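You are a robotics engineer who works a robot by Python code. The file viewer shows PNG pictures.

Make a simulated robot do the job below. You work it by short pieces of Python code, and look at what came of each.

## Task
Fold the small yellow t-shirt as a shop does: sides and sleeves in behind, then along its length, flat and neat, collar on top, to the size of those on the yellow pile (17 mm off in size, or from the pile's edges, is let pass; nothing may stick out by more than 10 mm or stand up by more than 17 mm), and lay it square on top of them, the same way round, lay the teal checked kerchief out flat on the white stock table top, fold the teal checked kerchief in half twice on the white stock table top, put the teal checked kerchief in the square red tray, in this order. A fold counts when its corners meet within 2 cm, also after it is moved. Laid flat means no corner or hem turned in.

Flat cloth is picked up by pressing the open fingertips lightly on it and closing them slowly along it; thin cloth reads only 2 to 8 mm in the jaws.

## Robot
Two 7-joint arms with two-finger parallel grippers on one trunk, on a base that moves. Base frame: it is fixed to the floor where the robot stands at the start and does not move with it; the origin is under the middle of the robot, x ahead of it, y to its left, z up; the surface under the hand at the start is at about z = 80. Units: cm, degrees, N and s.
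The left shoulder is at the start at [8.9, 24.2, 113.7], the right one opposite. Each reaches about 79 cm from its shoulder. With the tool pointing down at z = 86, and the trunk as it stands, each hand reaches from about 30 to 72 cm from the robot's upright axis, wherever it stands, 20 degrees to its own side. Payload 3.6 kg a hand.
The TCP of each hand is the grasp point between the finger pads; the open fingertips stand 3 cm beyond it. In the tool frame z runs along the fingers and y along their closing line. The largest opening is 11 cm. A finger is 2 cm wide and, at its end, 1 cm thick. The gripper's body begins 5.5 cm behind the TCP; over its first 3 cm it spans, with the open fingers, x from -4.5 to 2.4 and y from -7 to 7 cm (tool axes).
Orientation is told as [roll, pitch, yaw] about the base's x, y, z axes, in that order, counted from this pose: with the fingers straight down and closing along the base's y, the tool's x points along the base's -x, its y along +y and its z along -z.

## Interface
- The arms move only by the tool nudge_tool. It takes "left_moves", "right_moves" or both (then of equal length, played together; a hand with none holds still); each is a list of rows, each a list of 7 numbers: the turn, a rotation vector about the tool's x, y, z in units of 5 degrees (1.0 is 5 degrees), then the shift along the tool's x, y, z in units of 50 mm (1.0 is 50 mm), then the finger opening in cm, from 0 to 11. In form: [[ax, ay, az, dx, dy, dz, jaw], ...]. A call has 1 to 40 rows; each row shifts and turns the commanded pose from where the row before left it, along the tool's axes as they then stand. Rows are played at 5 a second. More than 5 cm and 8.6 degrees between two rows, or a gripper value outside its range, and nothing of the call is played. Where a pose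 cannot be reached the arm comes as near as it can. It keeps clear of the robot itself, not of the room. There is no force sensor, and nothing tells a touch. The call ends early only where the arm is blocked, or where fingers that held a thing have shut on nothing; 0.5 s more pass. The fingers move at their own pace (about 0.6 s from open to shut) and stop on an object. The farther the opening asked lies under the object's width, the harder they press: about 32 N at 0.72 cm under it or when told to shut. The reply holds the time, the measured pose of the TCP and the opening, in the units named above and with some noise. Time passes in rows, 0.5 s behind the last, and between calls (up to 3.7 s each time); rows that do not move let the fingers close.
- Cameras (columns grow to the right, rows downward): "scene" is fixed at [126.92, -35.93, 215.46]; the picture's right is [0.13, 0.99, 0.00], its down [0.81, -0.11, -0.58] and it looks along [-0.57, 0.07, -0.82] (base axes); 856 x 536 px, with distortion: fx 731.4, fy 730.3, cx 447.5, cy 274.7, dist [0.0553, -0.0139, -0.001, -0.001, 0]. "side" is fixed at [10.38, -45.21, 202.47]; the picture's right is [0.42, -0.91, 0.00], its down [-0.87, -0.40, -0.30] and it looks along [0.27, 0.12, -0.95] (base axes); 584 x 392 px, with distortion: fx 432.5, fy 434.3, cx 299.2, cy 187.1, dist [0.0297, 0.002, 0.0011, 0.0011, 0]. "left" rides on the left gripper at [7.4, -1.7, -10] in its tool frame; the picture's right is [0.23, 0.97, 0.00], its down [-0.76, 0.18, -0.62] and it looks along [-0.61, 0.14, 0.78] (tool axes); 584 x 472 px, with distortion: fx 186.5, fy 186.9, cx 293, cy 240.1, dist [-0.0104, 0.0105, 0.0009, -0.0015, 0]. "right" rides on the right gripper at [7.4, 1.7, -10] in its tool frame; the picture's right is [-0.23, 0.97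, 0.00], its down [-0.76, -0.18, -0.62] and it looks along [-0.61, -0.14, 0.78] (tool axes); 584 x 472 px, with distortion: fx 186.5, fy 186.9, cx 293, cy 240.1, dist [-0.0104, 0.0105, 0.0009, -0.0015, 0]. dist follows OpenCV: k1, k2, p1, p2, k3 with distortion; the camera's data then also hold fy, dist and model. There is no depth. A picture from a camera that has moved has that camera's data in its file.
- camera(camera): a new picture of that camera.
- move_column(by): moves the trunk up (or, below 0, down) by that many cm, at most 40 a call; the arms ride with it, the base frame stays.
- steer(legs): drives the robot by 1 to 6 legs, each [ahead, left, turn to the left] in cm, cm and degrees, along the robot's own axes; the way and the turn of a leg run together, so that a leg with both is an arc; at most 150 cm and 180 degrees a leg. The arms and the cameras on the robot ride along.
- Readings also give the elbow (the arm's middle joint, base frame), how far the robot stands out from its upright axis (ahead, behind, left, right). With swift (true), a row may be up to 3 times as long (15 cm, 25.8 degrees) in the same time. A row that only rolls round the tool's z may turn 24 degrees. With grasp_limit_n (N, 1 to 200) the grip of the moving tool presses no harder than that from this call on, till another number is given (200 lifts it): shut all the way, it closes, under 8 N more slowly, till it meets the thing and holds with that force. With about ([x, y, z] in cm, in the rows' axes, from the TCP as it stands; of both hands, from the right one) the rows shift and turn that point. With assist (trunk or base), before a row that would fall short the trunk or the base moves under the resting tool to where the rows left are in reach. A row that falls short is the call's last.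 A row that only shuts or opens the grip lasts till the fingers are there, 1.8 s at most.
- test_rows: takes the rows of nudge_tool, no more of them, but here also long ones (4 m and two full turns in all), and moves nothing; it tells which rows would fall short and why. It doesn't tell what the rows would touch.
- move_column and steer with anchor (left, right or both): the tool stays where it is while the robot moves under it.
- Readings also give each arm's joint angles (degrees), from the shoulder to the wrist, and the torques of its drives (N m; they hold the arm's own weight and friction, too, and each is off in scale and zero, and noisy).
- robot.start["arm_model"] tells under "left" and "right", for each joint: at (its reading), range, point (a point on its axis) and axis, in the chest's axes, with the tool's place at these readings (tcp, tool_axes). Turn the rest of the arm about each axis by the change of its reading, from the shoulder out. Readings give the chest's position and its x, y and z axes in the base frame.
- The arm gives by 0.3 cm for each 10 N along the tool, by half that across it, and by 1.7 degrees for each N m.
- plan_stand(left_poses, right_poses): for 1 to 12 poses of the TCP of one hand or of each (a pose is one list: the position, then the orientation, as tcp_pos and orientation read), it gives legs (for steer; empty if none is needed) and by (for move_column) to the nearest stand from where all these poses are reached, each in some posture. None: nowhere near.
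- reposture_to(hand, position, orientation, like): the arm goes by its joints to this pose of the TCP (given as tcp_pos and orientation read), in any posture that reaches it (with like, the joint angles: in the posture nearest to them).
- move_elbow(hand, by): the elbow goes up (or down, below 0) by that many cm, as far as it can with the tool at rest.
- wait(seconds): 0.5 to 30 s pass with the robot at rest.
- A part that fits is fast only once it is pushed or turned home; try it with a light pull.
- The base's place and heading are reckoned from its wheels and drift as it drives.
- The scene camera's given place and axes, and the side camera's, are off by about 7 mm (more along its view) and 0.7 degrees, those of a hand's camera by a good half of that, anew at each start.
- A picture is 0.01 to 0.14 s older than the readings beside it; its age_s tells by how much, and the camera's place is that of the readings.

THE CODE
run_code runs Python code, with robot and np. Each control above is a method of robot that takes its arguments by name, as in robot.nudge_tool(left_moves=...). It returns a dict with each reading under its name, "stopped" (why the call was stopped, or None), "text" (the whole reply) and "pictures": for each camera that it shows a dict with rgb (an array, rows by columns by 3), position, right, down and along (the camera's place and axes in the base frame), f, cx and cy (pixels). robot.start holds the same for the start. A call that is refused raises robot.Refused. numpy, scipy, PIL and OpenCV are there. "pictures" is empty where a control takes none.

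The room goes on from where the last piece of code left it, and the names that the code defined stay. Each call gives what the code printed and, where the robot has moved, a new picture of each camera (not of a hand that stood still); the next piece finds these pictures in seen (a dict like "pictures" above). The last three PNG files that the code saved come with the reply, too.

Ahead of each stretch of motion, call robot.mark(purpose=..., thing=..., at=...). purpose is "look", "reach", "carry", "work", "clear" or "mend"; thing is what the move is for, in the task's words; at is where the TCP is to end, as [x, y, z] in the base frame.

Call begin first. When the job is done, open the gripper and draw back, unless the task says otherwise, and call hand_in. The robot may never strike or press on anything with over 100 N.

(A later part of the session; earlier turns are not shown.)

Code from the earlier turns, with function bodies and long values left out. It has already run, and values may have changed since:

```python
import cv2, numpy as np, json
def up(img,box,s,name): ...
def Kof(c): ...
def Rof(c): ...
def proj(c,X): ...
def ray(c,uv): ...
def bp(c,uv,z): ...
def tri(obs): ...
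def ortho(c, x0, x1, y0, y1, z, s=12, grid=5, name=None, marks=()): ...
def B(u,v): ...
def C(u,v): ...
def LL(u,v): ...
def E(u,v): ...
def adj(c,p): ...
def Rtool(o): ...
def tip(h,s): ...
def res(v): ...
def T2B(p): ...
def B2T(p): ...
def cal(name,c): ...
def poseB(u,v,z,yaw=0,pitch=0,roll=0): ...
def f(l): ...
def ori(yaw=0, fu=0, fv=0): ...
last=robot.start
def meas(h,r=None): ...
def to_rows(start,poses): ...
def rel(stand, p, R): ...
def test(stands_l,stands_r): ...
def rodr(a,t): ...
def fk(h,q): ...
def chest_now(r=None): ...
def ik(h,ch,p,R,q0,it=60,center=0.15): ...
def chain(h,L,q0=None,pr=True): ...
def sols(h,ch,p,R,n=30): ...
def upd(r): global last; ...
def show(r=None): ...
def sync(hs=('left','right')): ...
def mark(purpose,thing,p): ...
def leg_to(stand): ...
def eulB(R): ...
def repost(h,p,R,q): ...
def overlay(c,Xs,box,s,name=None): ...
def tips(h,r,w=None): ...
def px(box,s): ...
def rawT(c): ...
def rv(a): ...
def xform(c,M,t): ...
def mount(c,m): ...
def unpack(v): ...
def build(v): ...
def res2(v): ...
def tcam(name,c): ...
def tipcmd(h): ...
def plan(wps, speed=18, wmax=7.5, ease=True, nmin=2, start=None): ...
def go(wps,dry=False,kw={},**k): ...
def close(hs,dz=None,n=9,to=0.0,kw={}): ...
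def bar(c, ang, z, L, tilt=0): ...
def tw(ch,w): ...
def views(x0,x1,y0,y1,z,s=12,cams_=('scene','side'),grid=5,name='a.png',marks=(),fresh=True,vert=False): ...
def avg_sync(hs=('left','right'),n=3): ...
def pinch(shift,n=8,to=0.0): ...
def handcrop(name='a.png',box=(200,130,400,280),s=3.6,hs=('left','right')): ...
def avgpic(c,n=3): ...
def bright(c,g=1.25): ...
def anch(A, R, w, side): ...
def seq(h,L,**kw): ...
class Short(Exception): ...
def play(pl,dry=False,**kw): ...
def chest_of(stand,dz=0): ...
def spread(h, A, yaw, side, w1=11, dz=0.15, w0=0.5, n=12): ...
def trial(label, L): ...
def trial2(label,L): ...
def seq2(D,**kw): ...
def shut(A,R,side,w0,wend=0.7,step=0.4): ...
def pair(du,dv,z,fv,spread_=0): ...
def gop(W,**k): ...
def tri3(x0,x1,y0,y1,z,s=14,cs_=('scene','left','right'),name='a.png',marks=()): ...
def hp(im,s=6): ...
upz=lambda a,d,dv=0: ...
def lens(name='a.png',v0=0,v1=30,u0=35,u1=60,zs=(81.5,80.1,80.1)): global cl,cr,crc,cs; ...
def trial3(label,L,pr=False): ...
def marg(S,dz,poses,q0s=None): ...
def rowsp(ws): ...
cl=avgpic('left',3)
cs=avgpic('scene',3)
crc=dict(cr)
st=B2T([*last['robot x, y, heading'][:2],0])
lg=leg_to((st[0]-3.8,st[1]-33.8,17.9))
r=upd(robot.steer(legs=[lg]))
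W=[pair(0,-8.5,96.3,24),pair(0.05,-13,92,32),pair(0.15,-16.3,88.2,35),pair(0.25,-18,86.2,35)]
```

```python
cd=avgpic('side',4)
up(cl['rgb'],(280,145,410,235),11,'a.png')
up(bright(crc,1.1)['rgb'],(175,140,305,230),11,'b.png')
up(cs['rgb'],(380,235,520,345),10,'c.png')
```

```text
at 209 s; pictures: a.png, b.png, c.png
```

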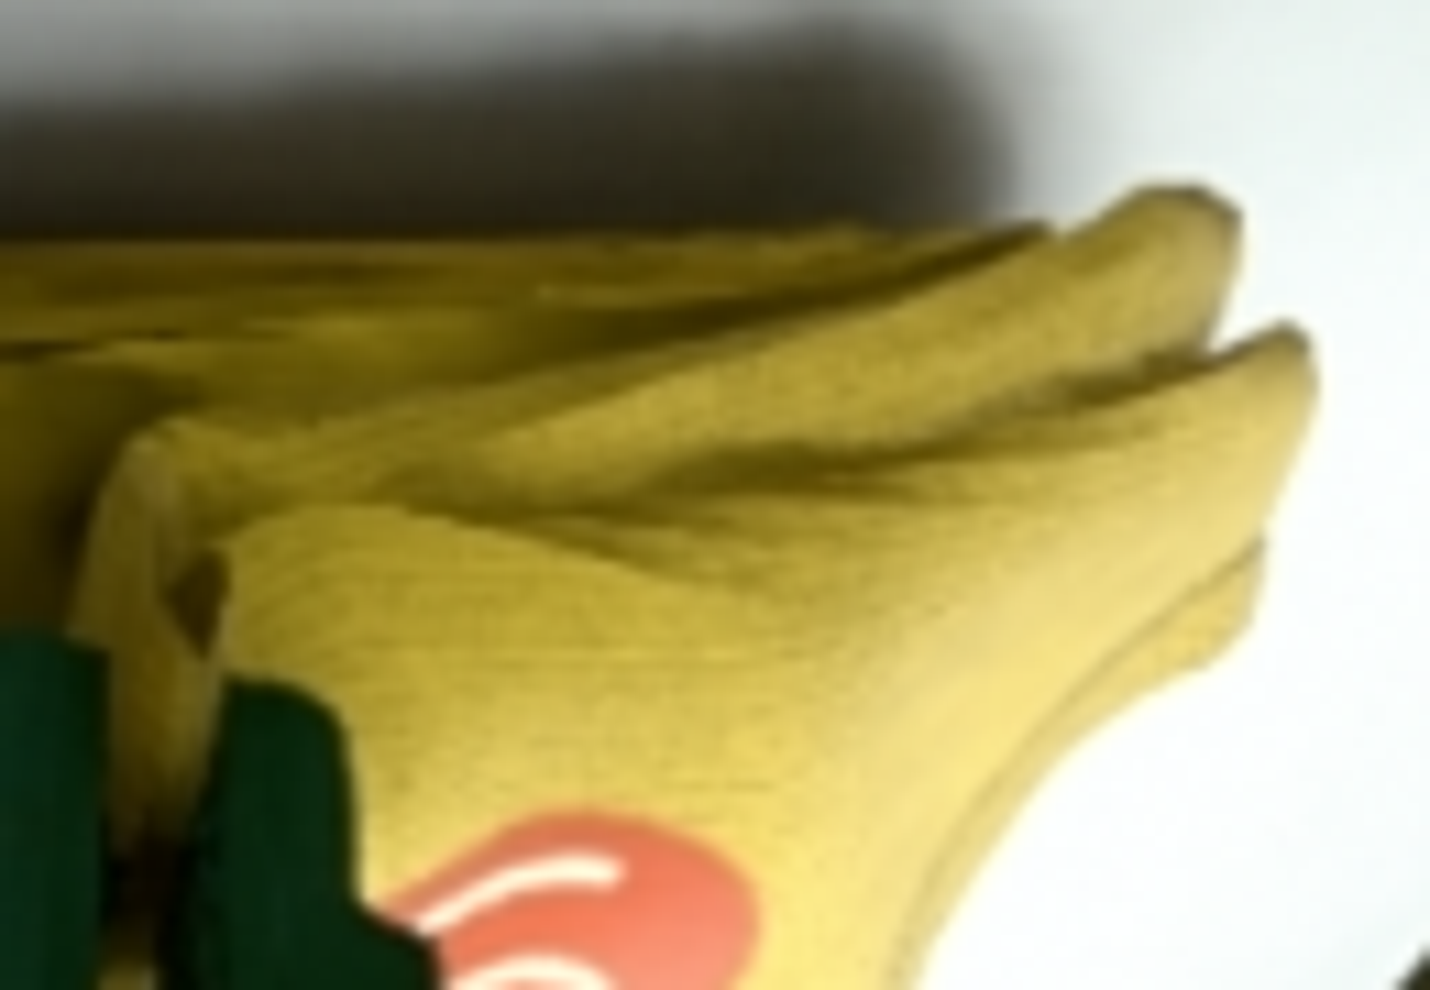

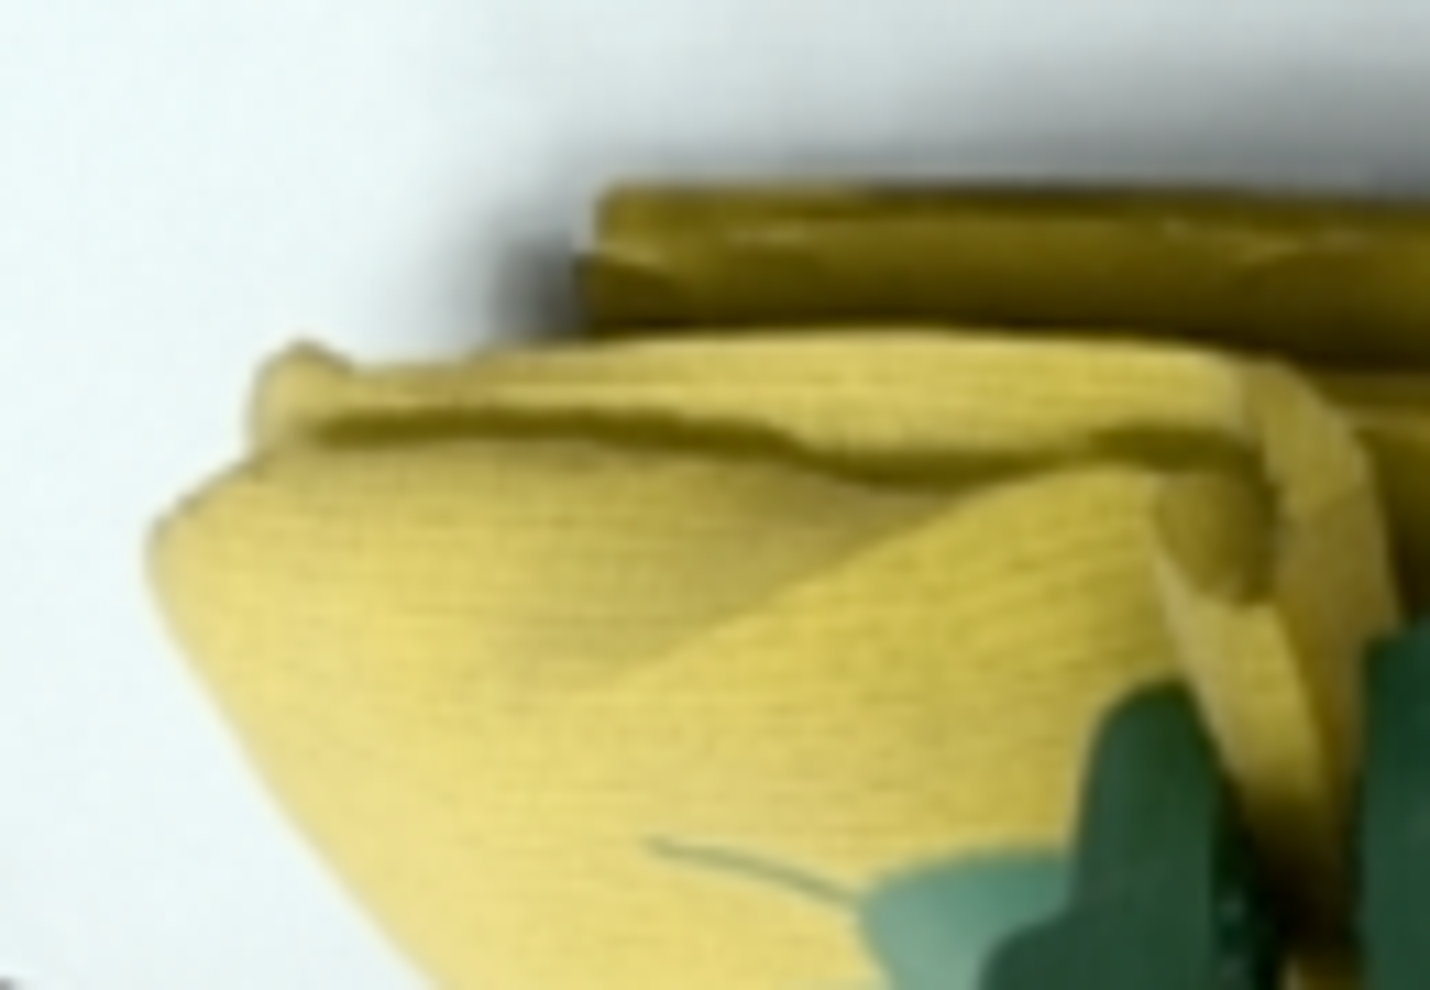

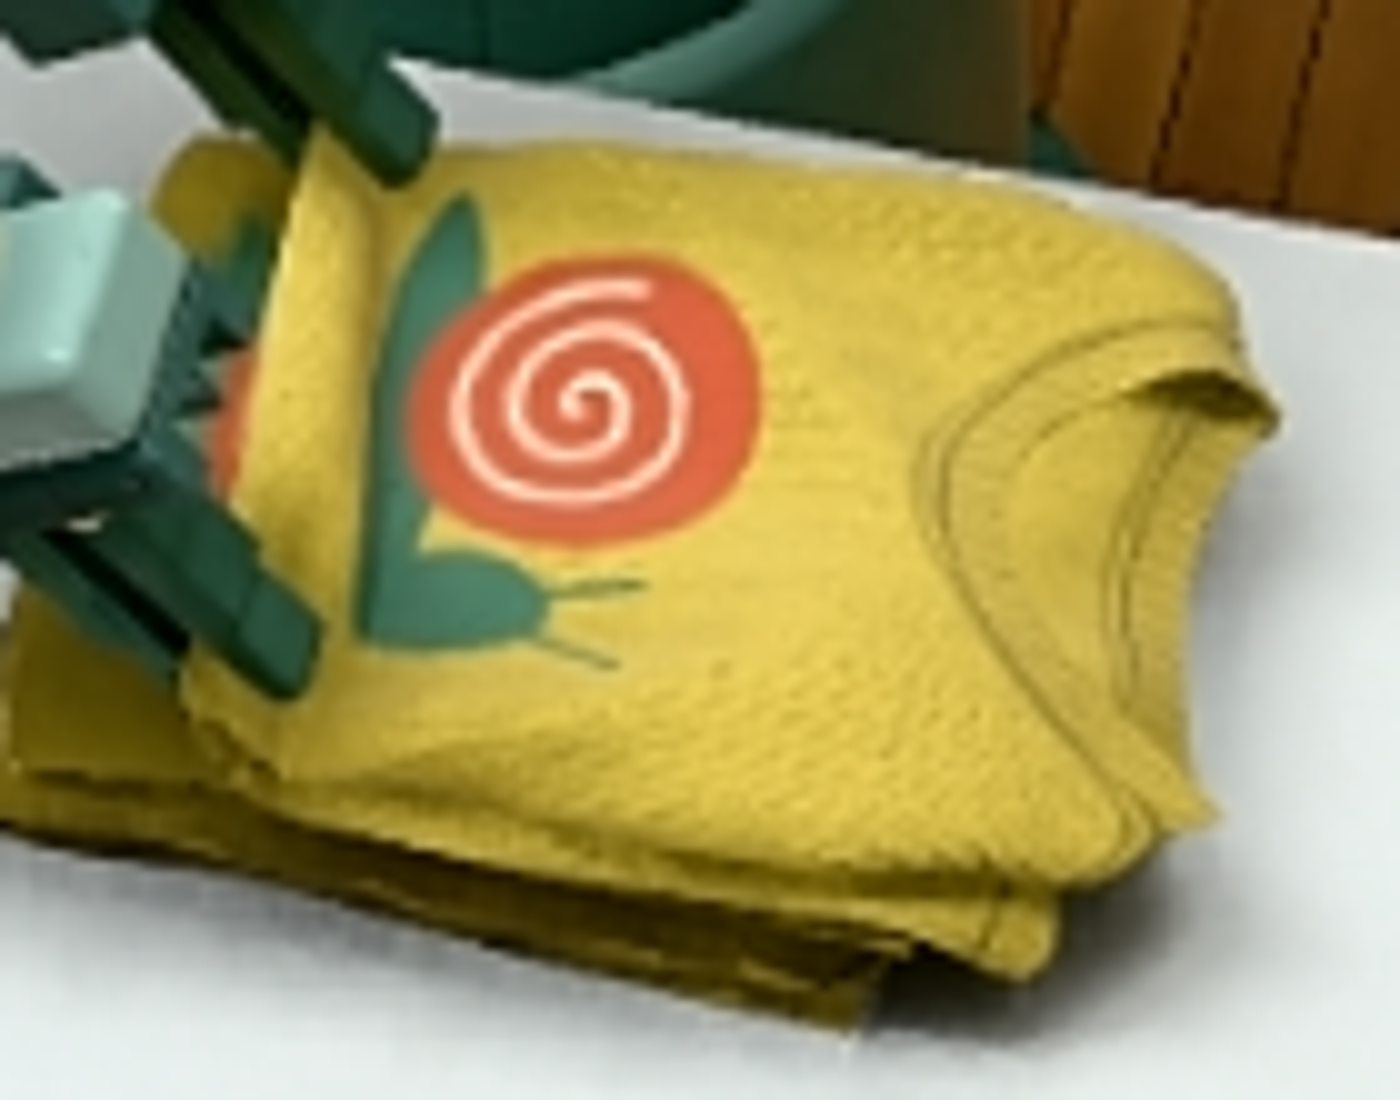

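```python
S_=lambda x,y:(380+x/10-.5,235+y/10-.5);L_=lambda x,y:(280+x/11-.5,145+y/11-.5);R_=lambda x,y:(175+x/11-.5,140+y/11-.5)
print('antenna',tri([(cs,S_(620,665)),(crc,R_(645,845))]))
print('far hem',tri([(cs,S_(1030,982)),(crc,R_(300,342))]))
print('far shoulder',tri([(cs,S_(1120,865)),(crc,R_(148,545))]))
print('near tip',tri([(cs,S_(1280,415)),(cl,L_(1262,560))]))
print('near shoulder',tri([(cs,S_(1235,300)),(cl,L_(1310,350))]))
print('near hem',[bp(cl,L_(1200,190),z).round(1) for z in(82.5,83,83.5)])
print('spiral end',tri([(cs,S_(650,290)),(cl,L_(618,875))]))
up(cd['rgb'],(215,145,335,245),11,'a.png')
print(gop([pair(0.3,-20.5,85.4,32),pair(0.35,-21.8,85.0,30)],dry=True,speed=7))
```

```text
antenna (array([49.31841927, -9.36829402, 86.97805296]), [array([ 0. , -0.4]), array([-0.1, -0.7])])
far hem (array([52.37849249,  0.13222175, 82.86265467]), [array([ 0.1, -0.6]), array([-0.1, -1. ])])
far shoulder (array([50.79341763,  1.5642304 , 85.36507824]), [array([ 0. , -0.2]), array([-0. , -0.3])])
near tip (array([38.31369721,  2.7996013 , 84.66196035]), [array([ 0.3, -0.4]), array([-0.7,  0.3])])
near shoulder (array([35.33267872,  1.25128794, 84.31720978]), [array([ 0.1, -0.2]), array([-0.3,  0.1])])
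near hem [array([[34.1,  0.1, 82.5]]), array([[33.9, -0.9, 83. ]]), array([[33.7, -1.9, 83.5]])]
spiral end (array([ 39.57334832, -11.09424719,  86.3172876 ]), [array([-0.6,  0.4]), array([ 1.3, -0.6])])
5 rows: every row is in reach
None
at 213 s; pictures: scene, side, a.png
```

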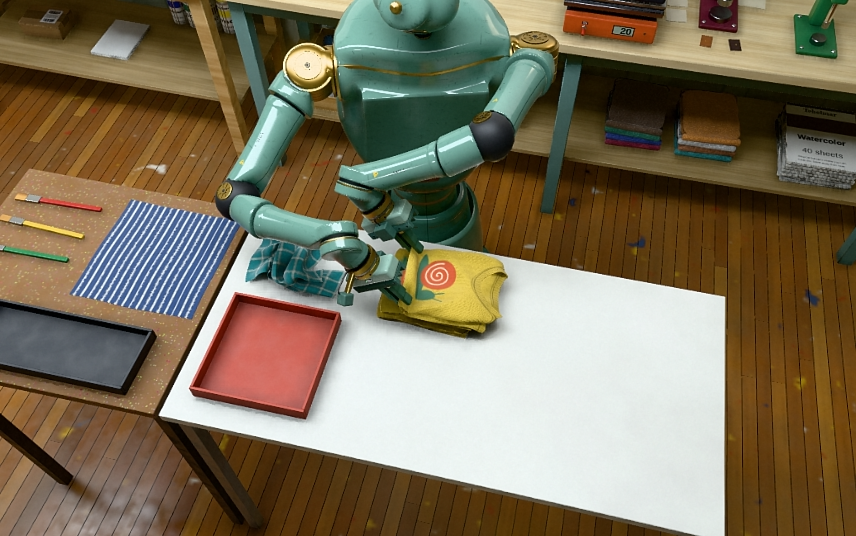

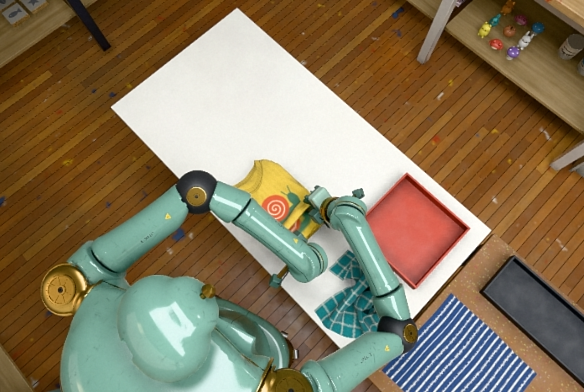

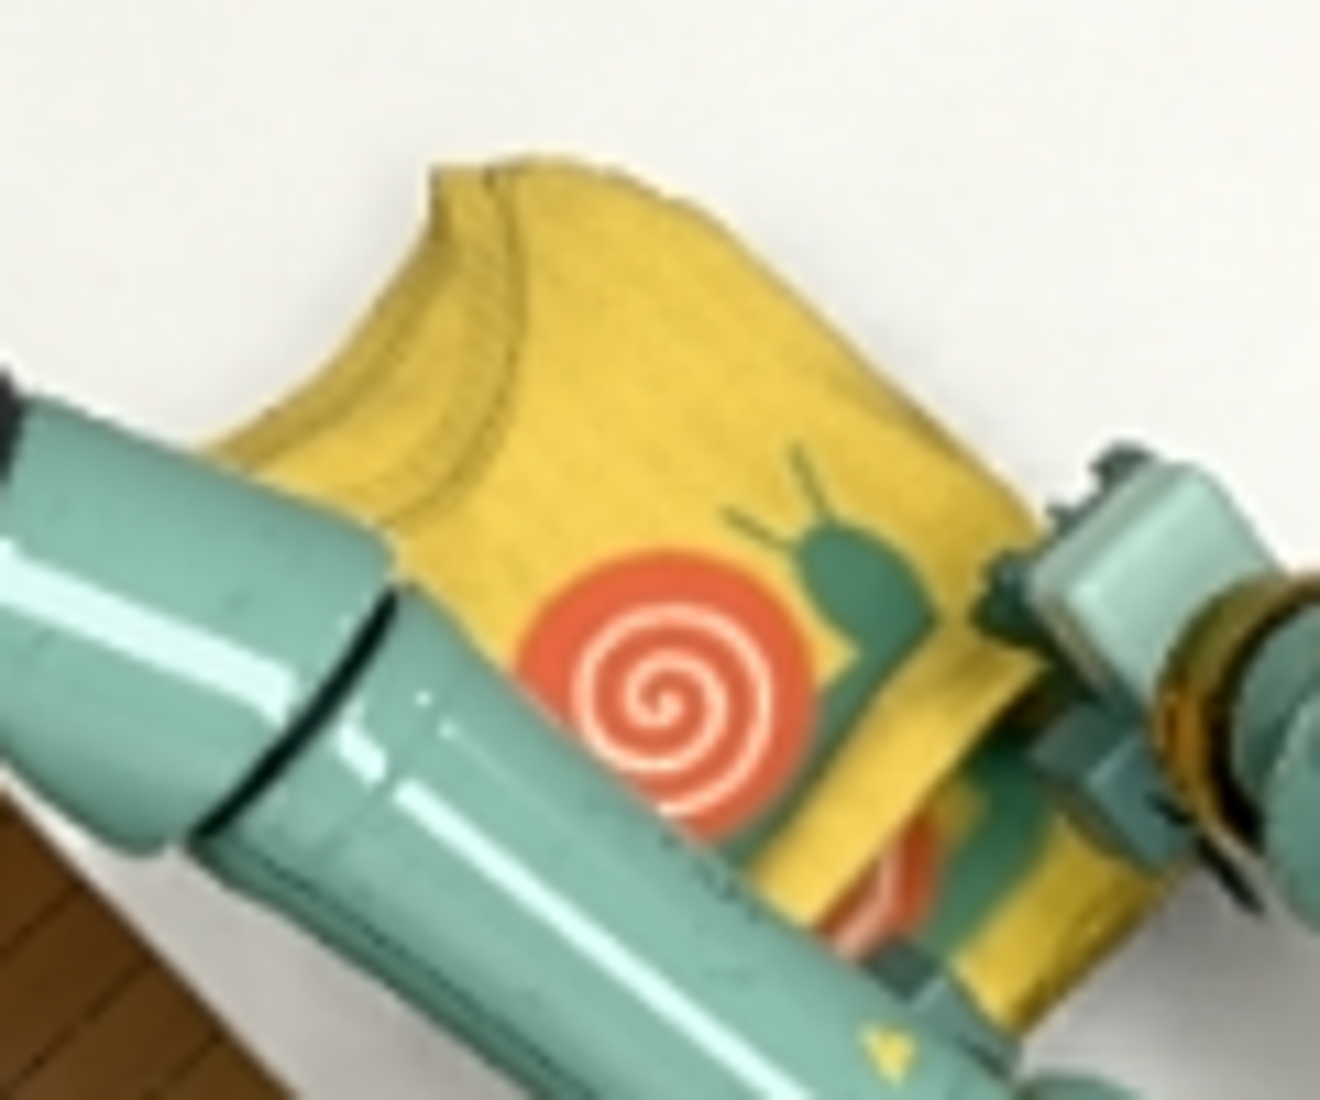

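```python
mark('carry','small yellow t-shirt',[37.4,-23,87.7])
gop([pair(0.35,-20.3,85.6,33),pair(0.4,-21.4,85.1,31)],speed=6);show()
lens(v0=-26,v1=6,u0=31,u1=56,zs=(85,84,84))
up(cs['rgb'],(365,235,505,345),10,'b.png')
handcrop('c.png',box=(150,110,450,280),s=2.4)
```

```text
left tcp [ 37.3  -22.77  87.72] tip [ 37.41 -21.21  85.16] d [-0.    0.17  0.05] dR [ 0.4 -0.3 -0.1] w 0.69 q [110.6, -23.2, -109.5, 79.2, 138.5, -124.7, 125.0] tq [10.56, 1.2, 7.25, -0.78, 0.09, 0.19, -0.06]
right tcp [ 50.57 -21.32  88.06] tip [ 50.46 -19.74  85.51] d [0.02 0.32 0.29] dR [0.9 0.1 0.1] w 0.82 q [68.9, 40.8, -56.9, 105.6, 105.3, -89.1, -81.1] tq [9.8, 4.07, 4.03, 0.17, -0.45, -1.07, 0.03]
stand [ -3.2 -27.2] 18.2 chest [  4.4 -24.4 111.1] t 214.8
at 218 s; pictures: scene, right, left, side, a.png, b.png, c.png
```

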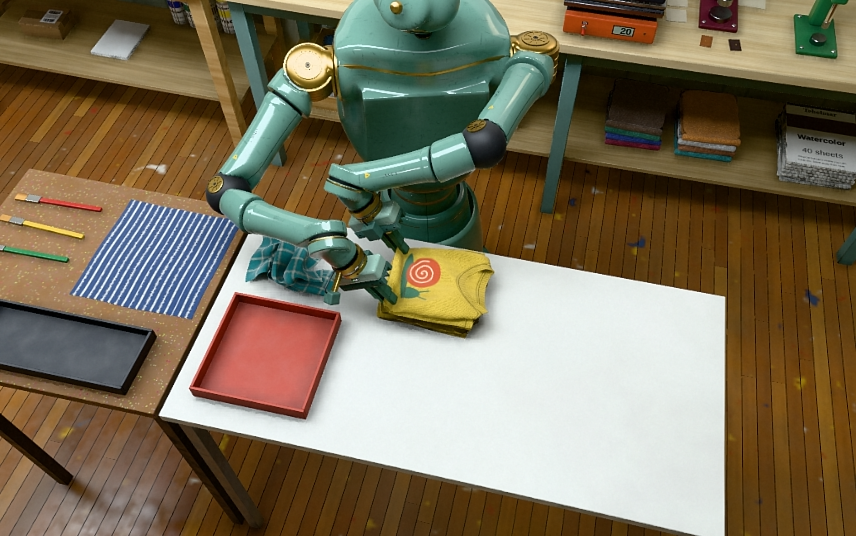

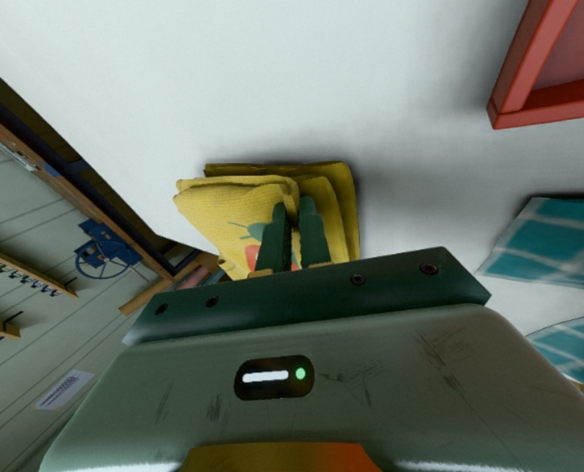

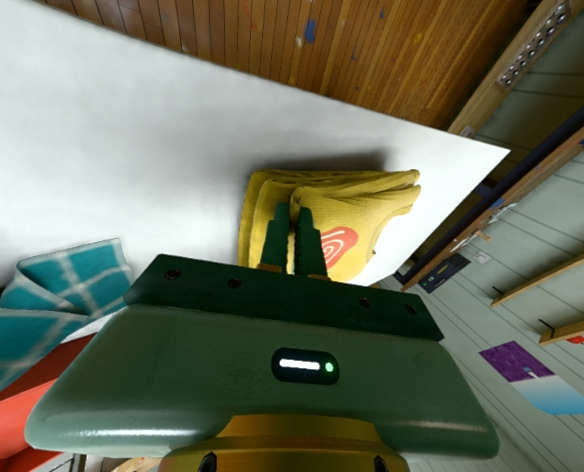

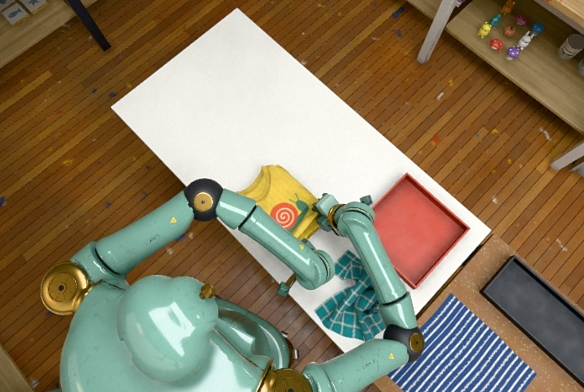

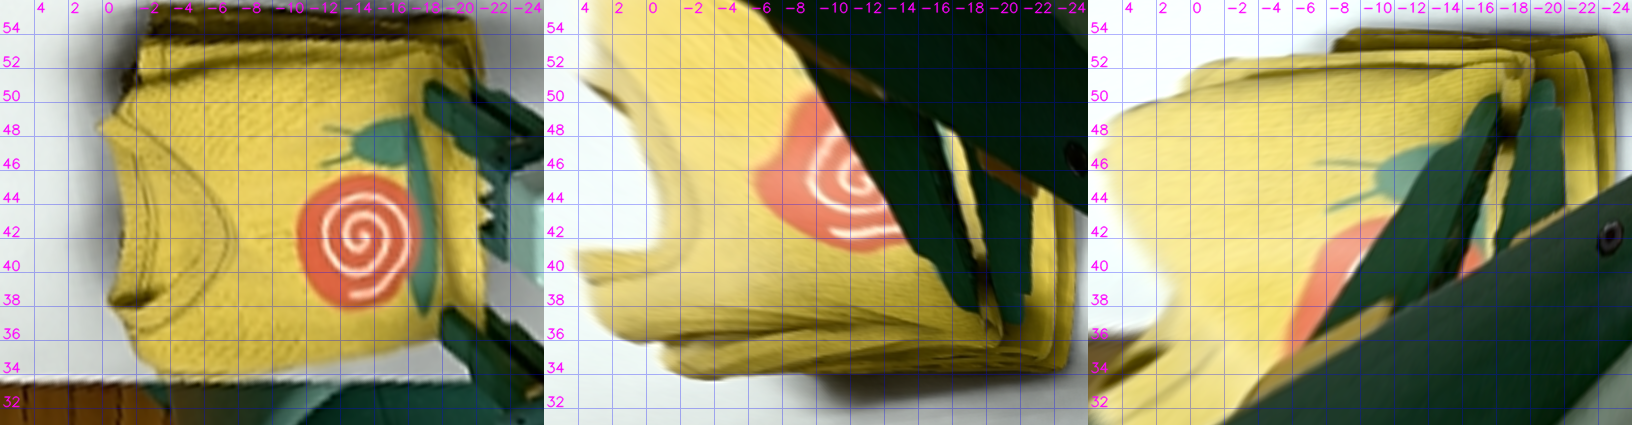

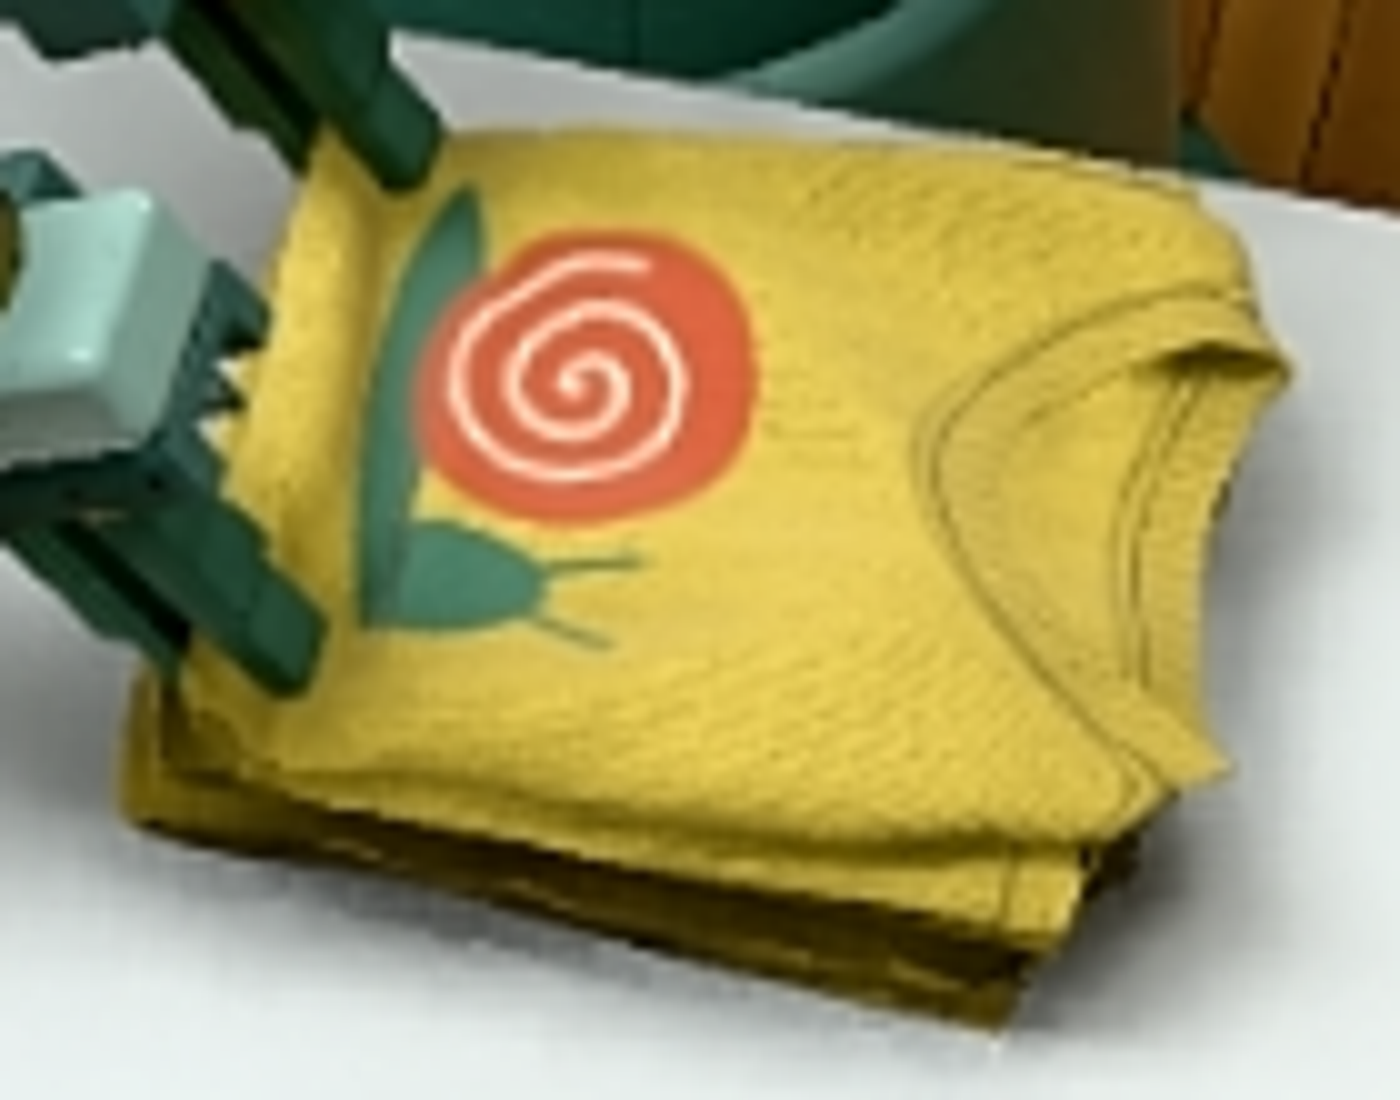

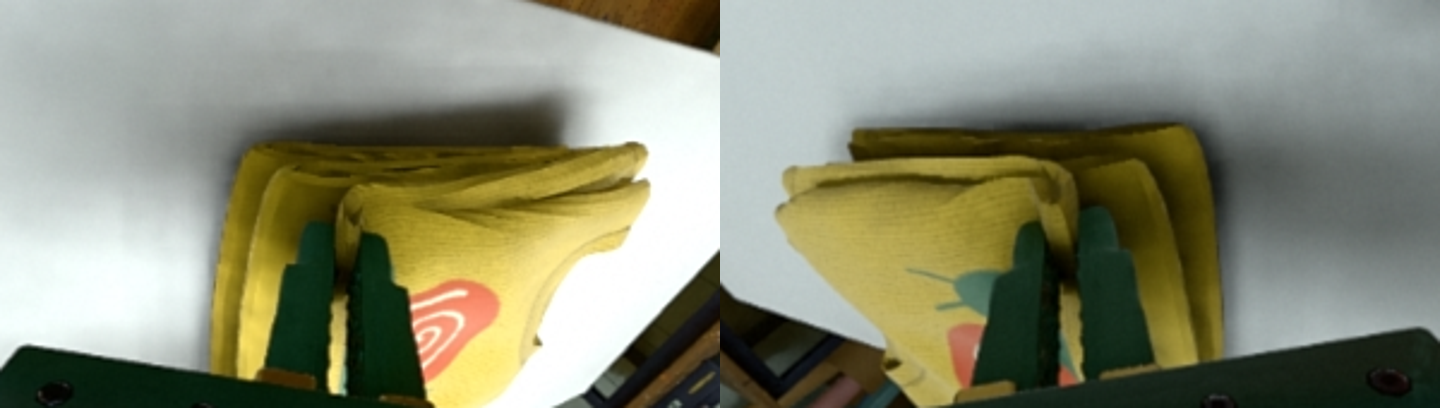

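```python
mark('carry','small yellow t-shirt',[37.4,-23.3,88.3])
gop([pair(0.4,-22.0,85.7,25)],speed=6)
mark('clear','small yellow t-shirt',[37.4,-24,94])
D={}
for h,yaw,fu,side,dz in(('left',0,2,+1,0),('right',180,-2,-1,0.1)):
    t=tipcmd(h);A=t+np.array([0,0.3,0]);L=[]
    for dv,z,fv,w in[(0,85.8,19,1.5),(0,85.7,11,2.3),(-0.3,85.6,4,2.8),(-1.0,85.4,0,2.8),(-1.8,85.3,0,2.8),(-2.6,85.4,0,2.8),(-3.1,86.4,0,2.8),(-3.0,88.5,0,2.8),(-2.0,91,0,2.8),(-0.3,93,0,2.8),(1.5,94,0,2.8)]:
        L.append(anch([A[0],A[1]+dv,z+dz],ori(yaw,fu,fv),w,side))
    D[h]=L
print(seq2(D,dry=True))
seq2(D);show()
lens(v0=-28,v1=4,u0=31,u1=56,zs=(85,85,85))
up(cs['rgb'],(365,235,505,345),10,'b.png')
handcrop('c.png',box=(130,90,470,280),s=2.1)
```

```text
11 rows: every row is in reach
None
left tcp [ 37.3  -21.53  96.91] tip [ 37.41 -21.52  93.91] d [ 0.    0.07 -0.09] dR [ 0.1 -0.1  0. ] w 2.84 q [109.6, 0.4, -86.6, 98.9, 131.9, -112.5, 117.2] tq [11.91, 1.27, 8.23, -0.82, -0.05, 0.08, -0.08]
right tcp [ 50.58 -20.1   97.04] tip [ 50.47 -20.11  94.04] d [ 0.02  0.2  -0.06] dR [-0.2 -0.   0.1] w 2.77 q [103.0, 25.7, -80.0, 91.1, 136.0, -125.0, -52.2] tq [15.68, -0.1, 7.05, -0.44, 0.05, -0.06, 0.05]
stand [ -3.2 -27.2] 18.2 chest [  4.5 -24.5 111. ] t 222.3
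at 222 s; pictures: scene, right, left, side, a.png, b.png, c.png
```

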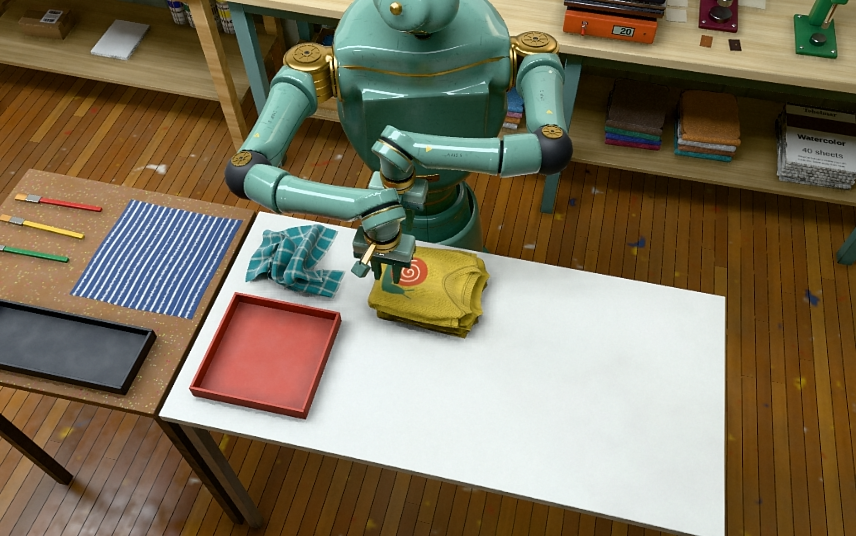

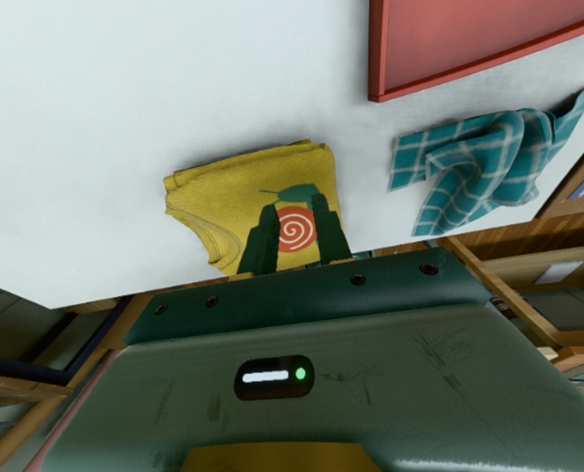

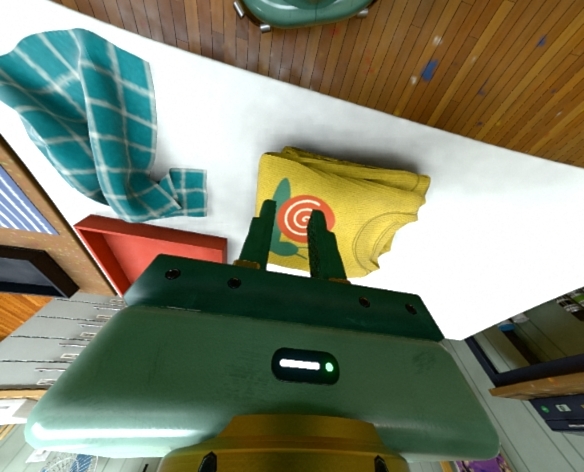

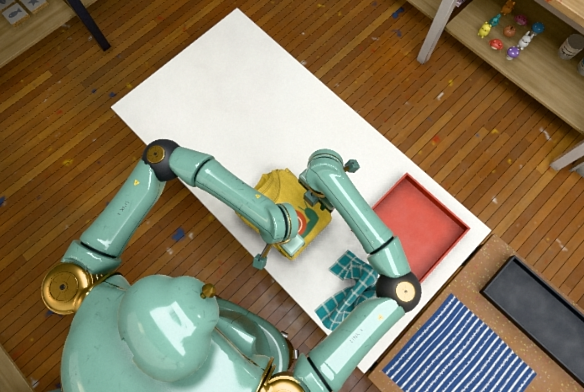

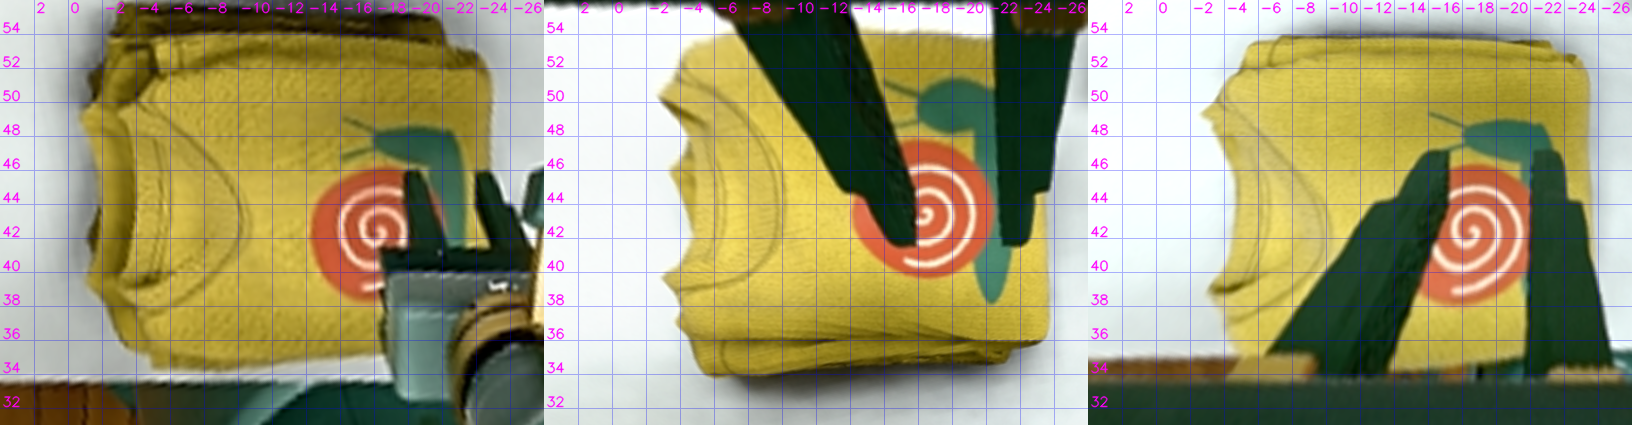

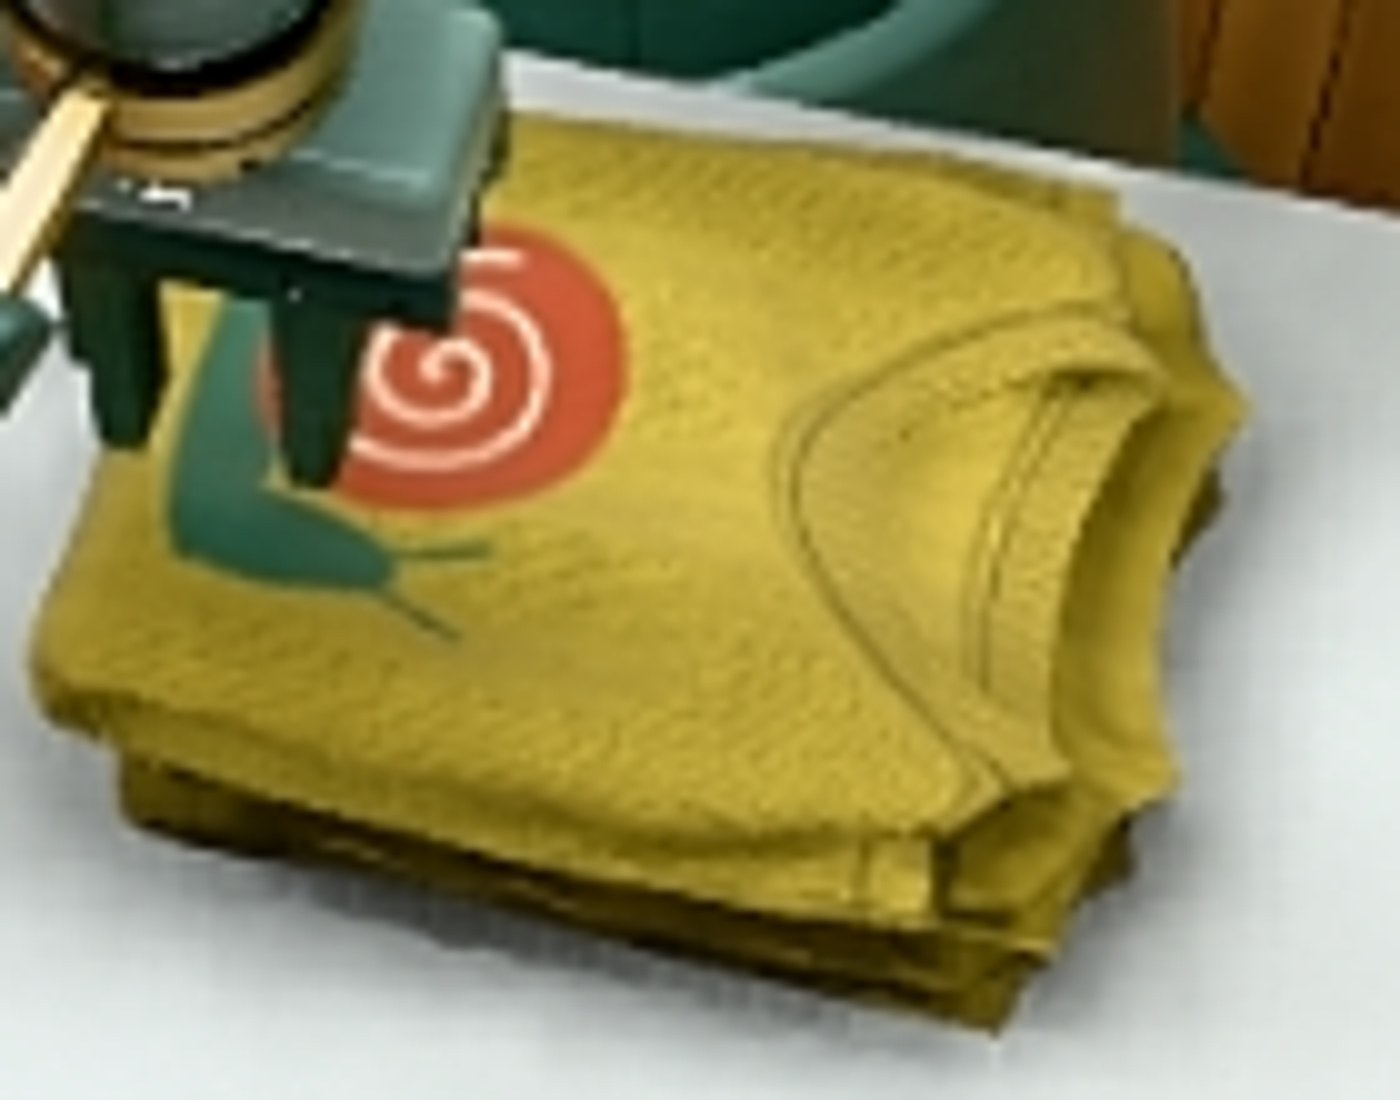

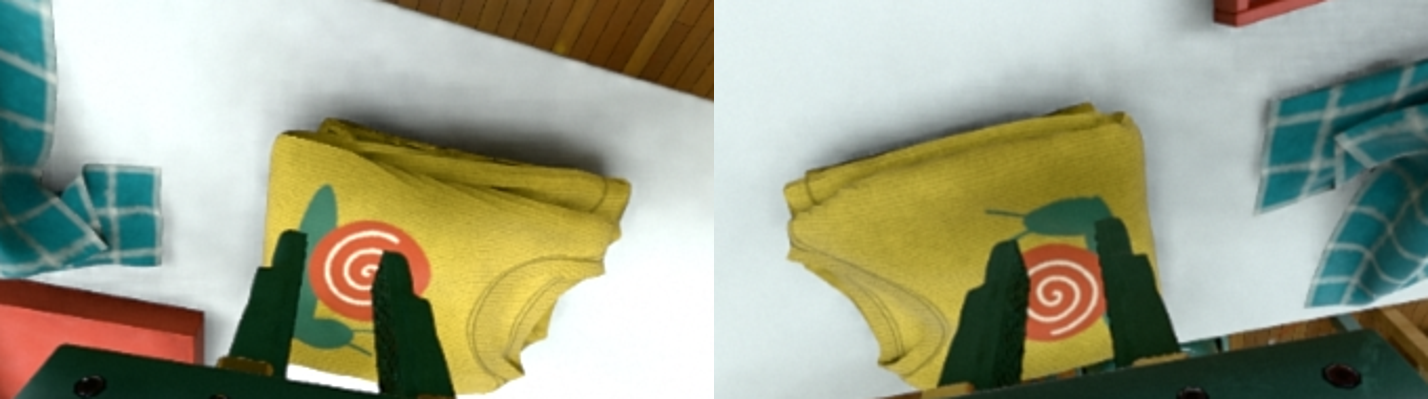

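```python
cl=avgpic('left',8);cr=avgpic('right',8);cs=avgpic('scene',6);cd=avgpic('side',6)
crc=dict(cr);crc['position']=cr['position']+np.array([0.4,-0.8,-0.1])
up(cl['rgb'],(245,135,445,285),7,'a.png')
up(bright(crc,1.15)['rgb'],(150,130,350,280),7,'b.png')
```

```text
at 222 s; pictures: a.png, b.png
```

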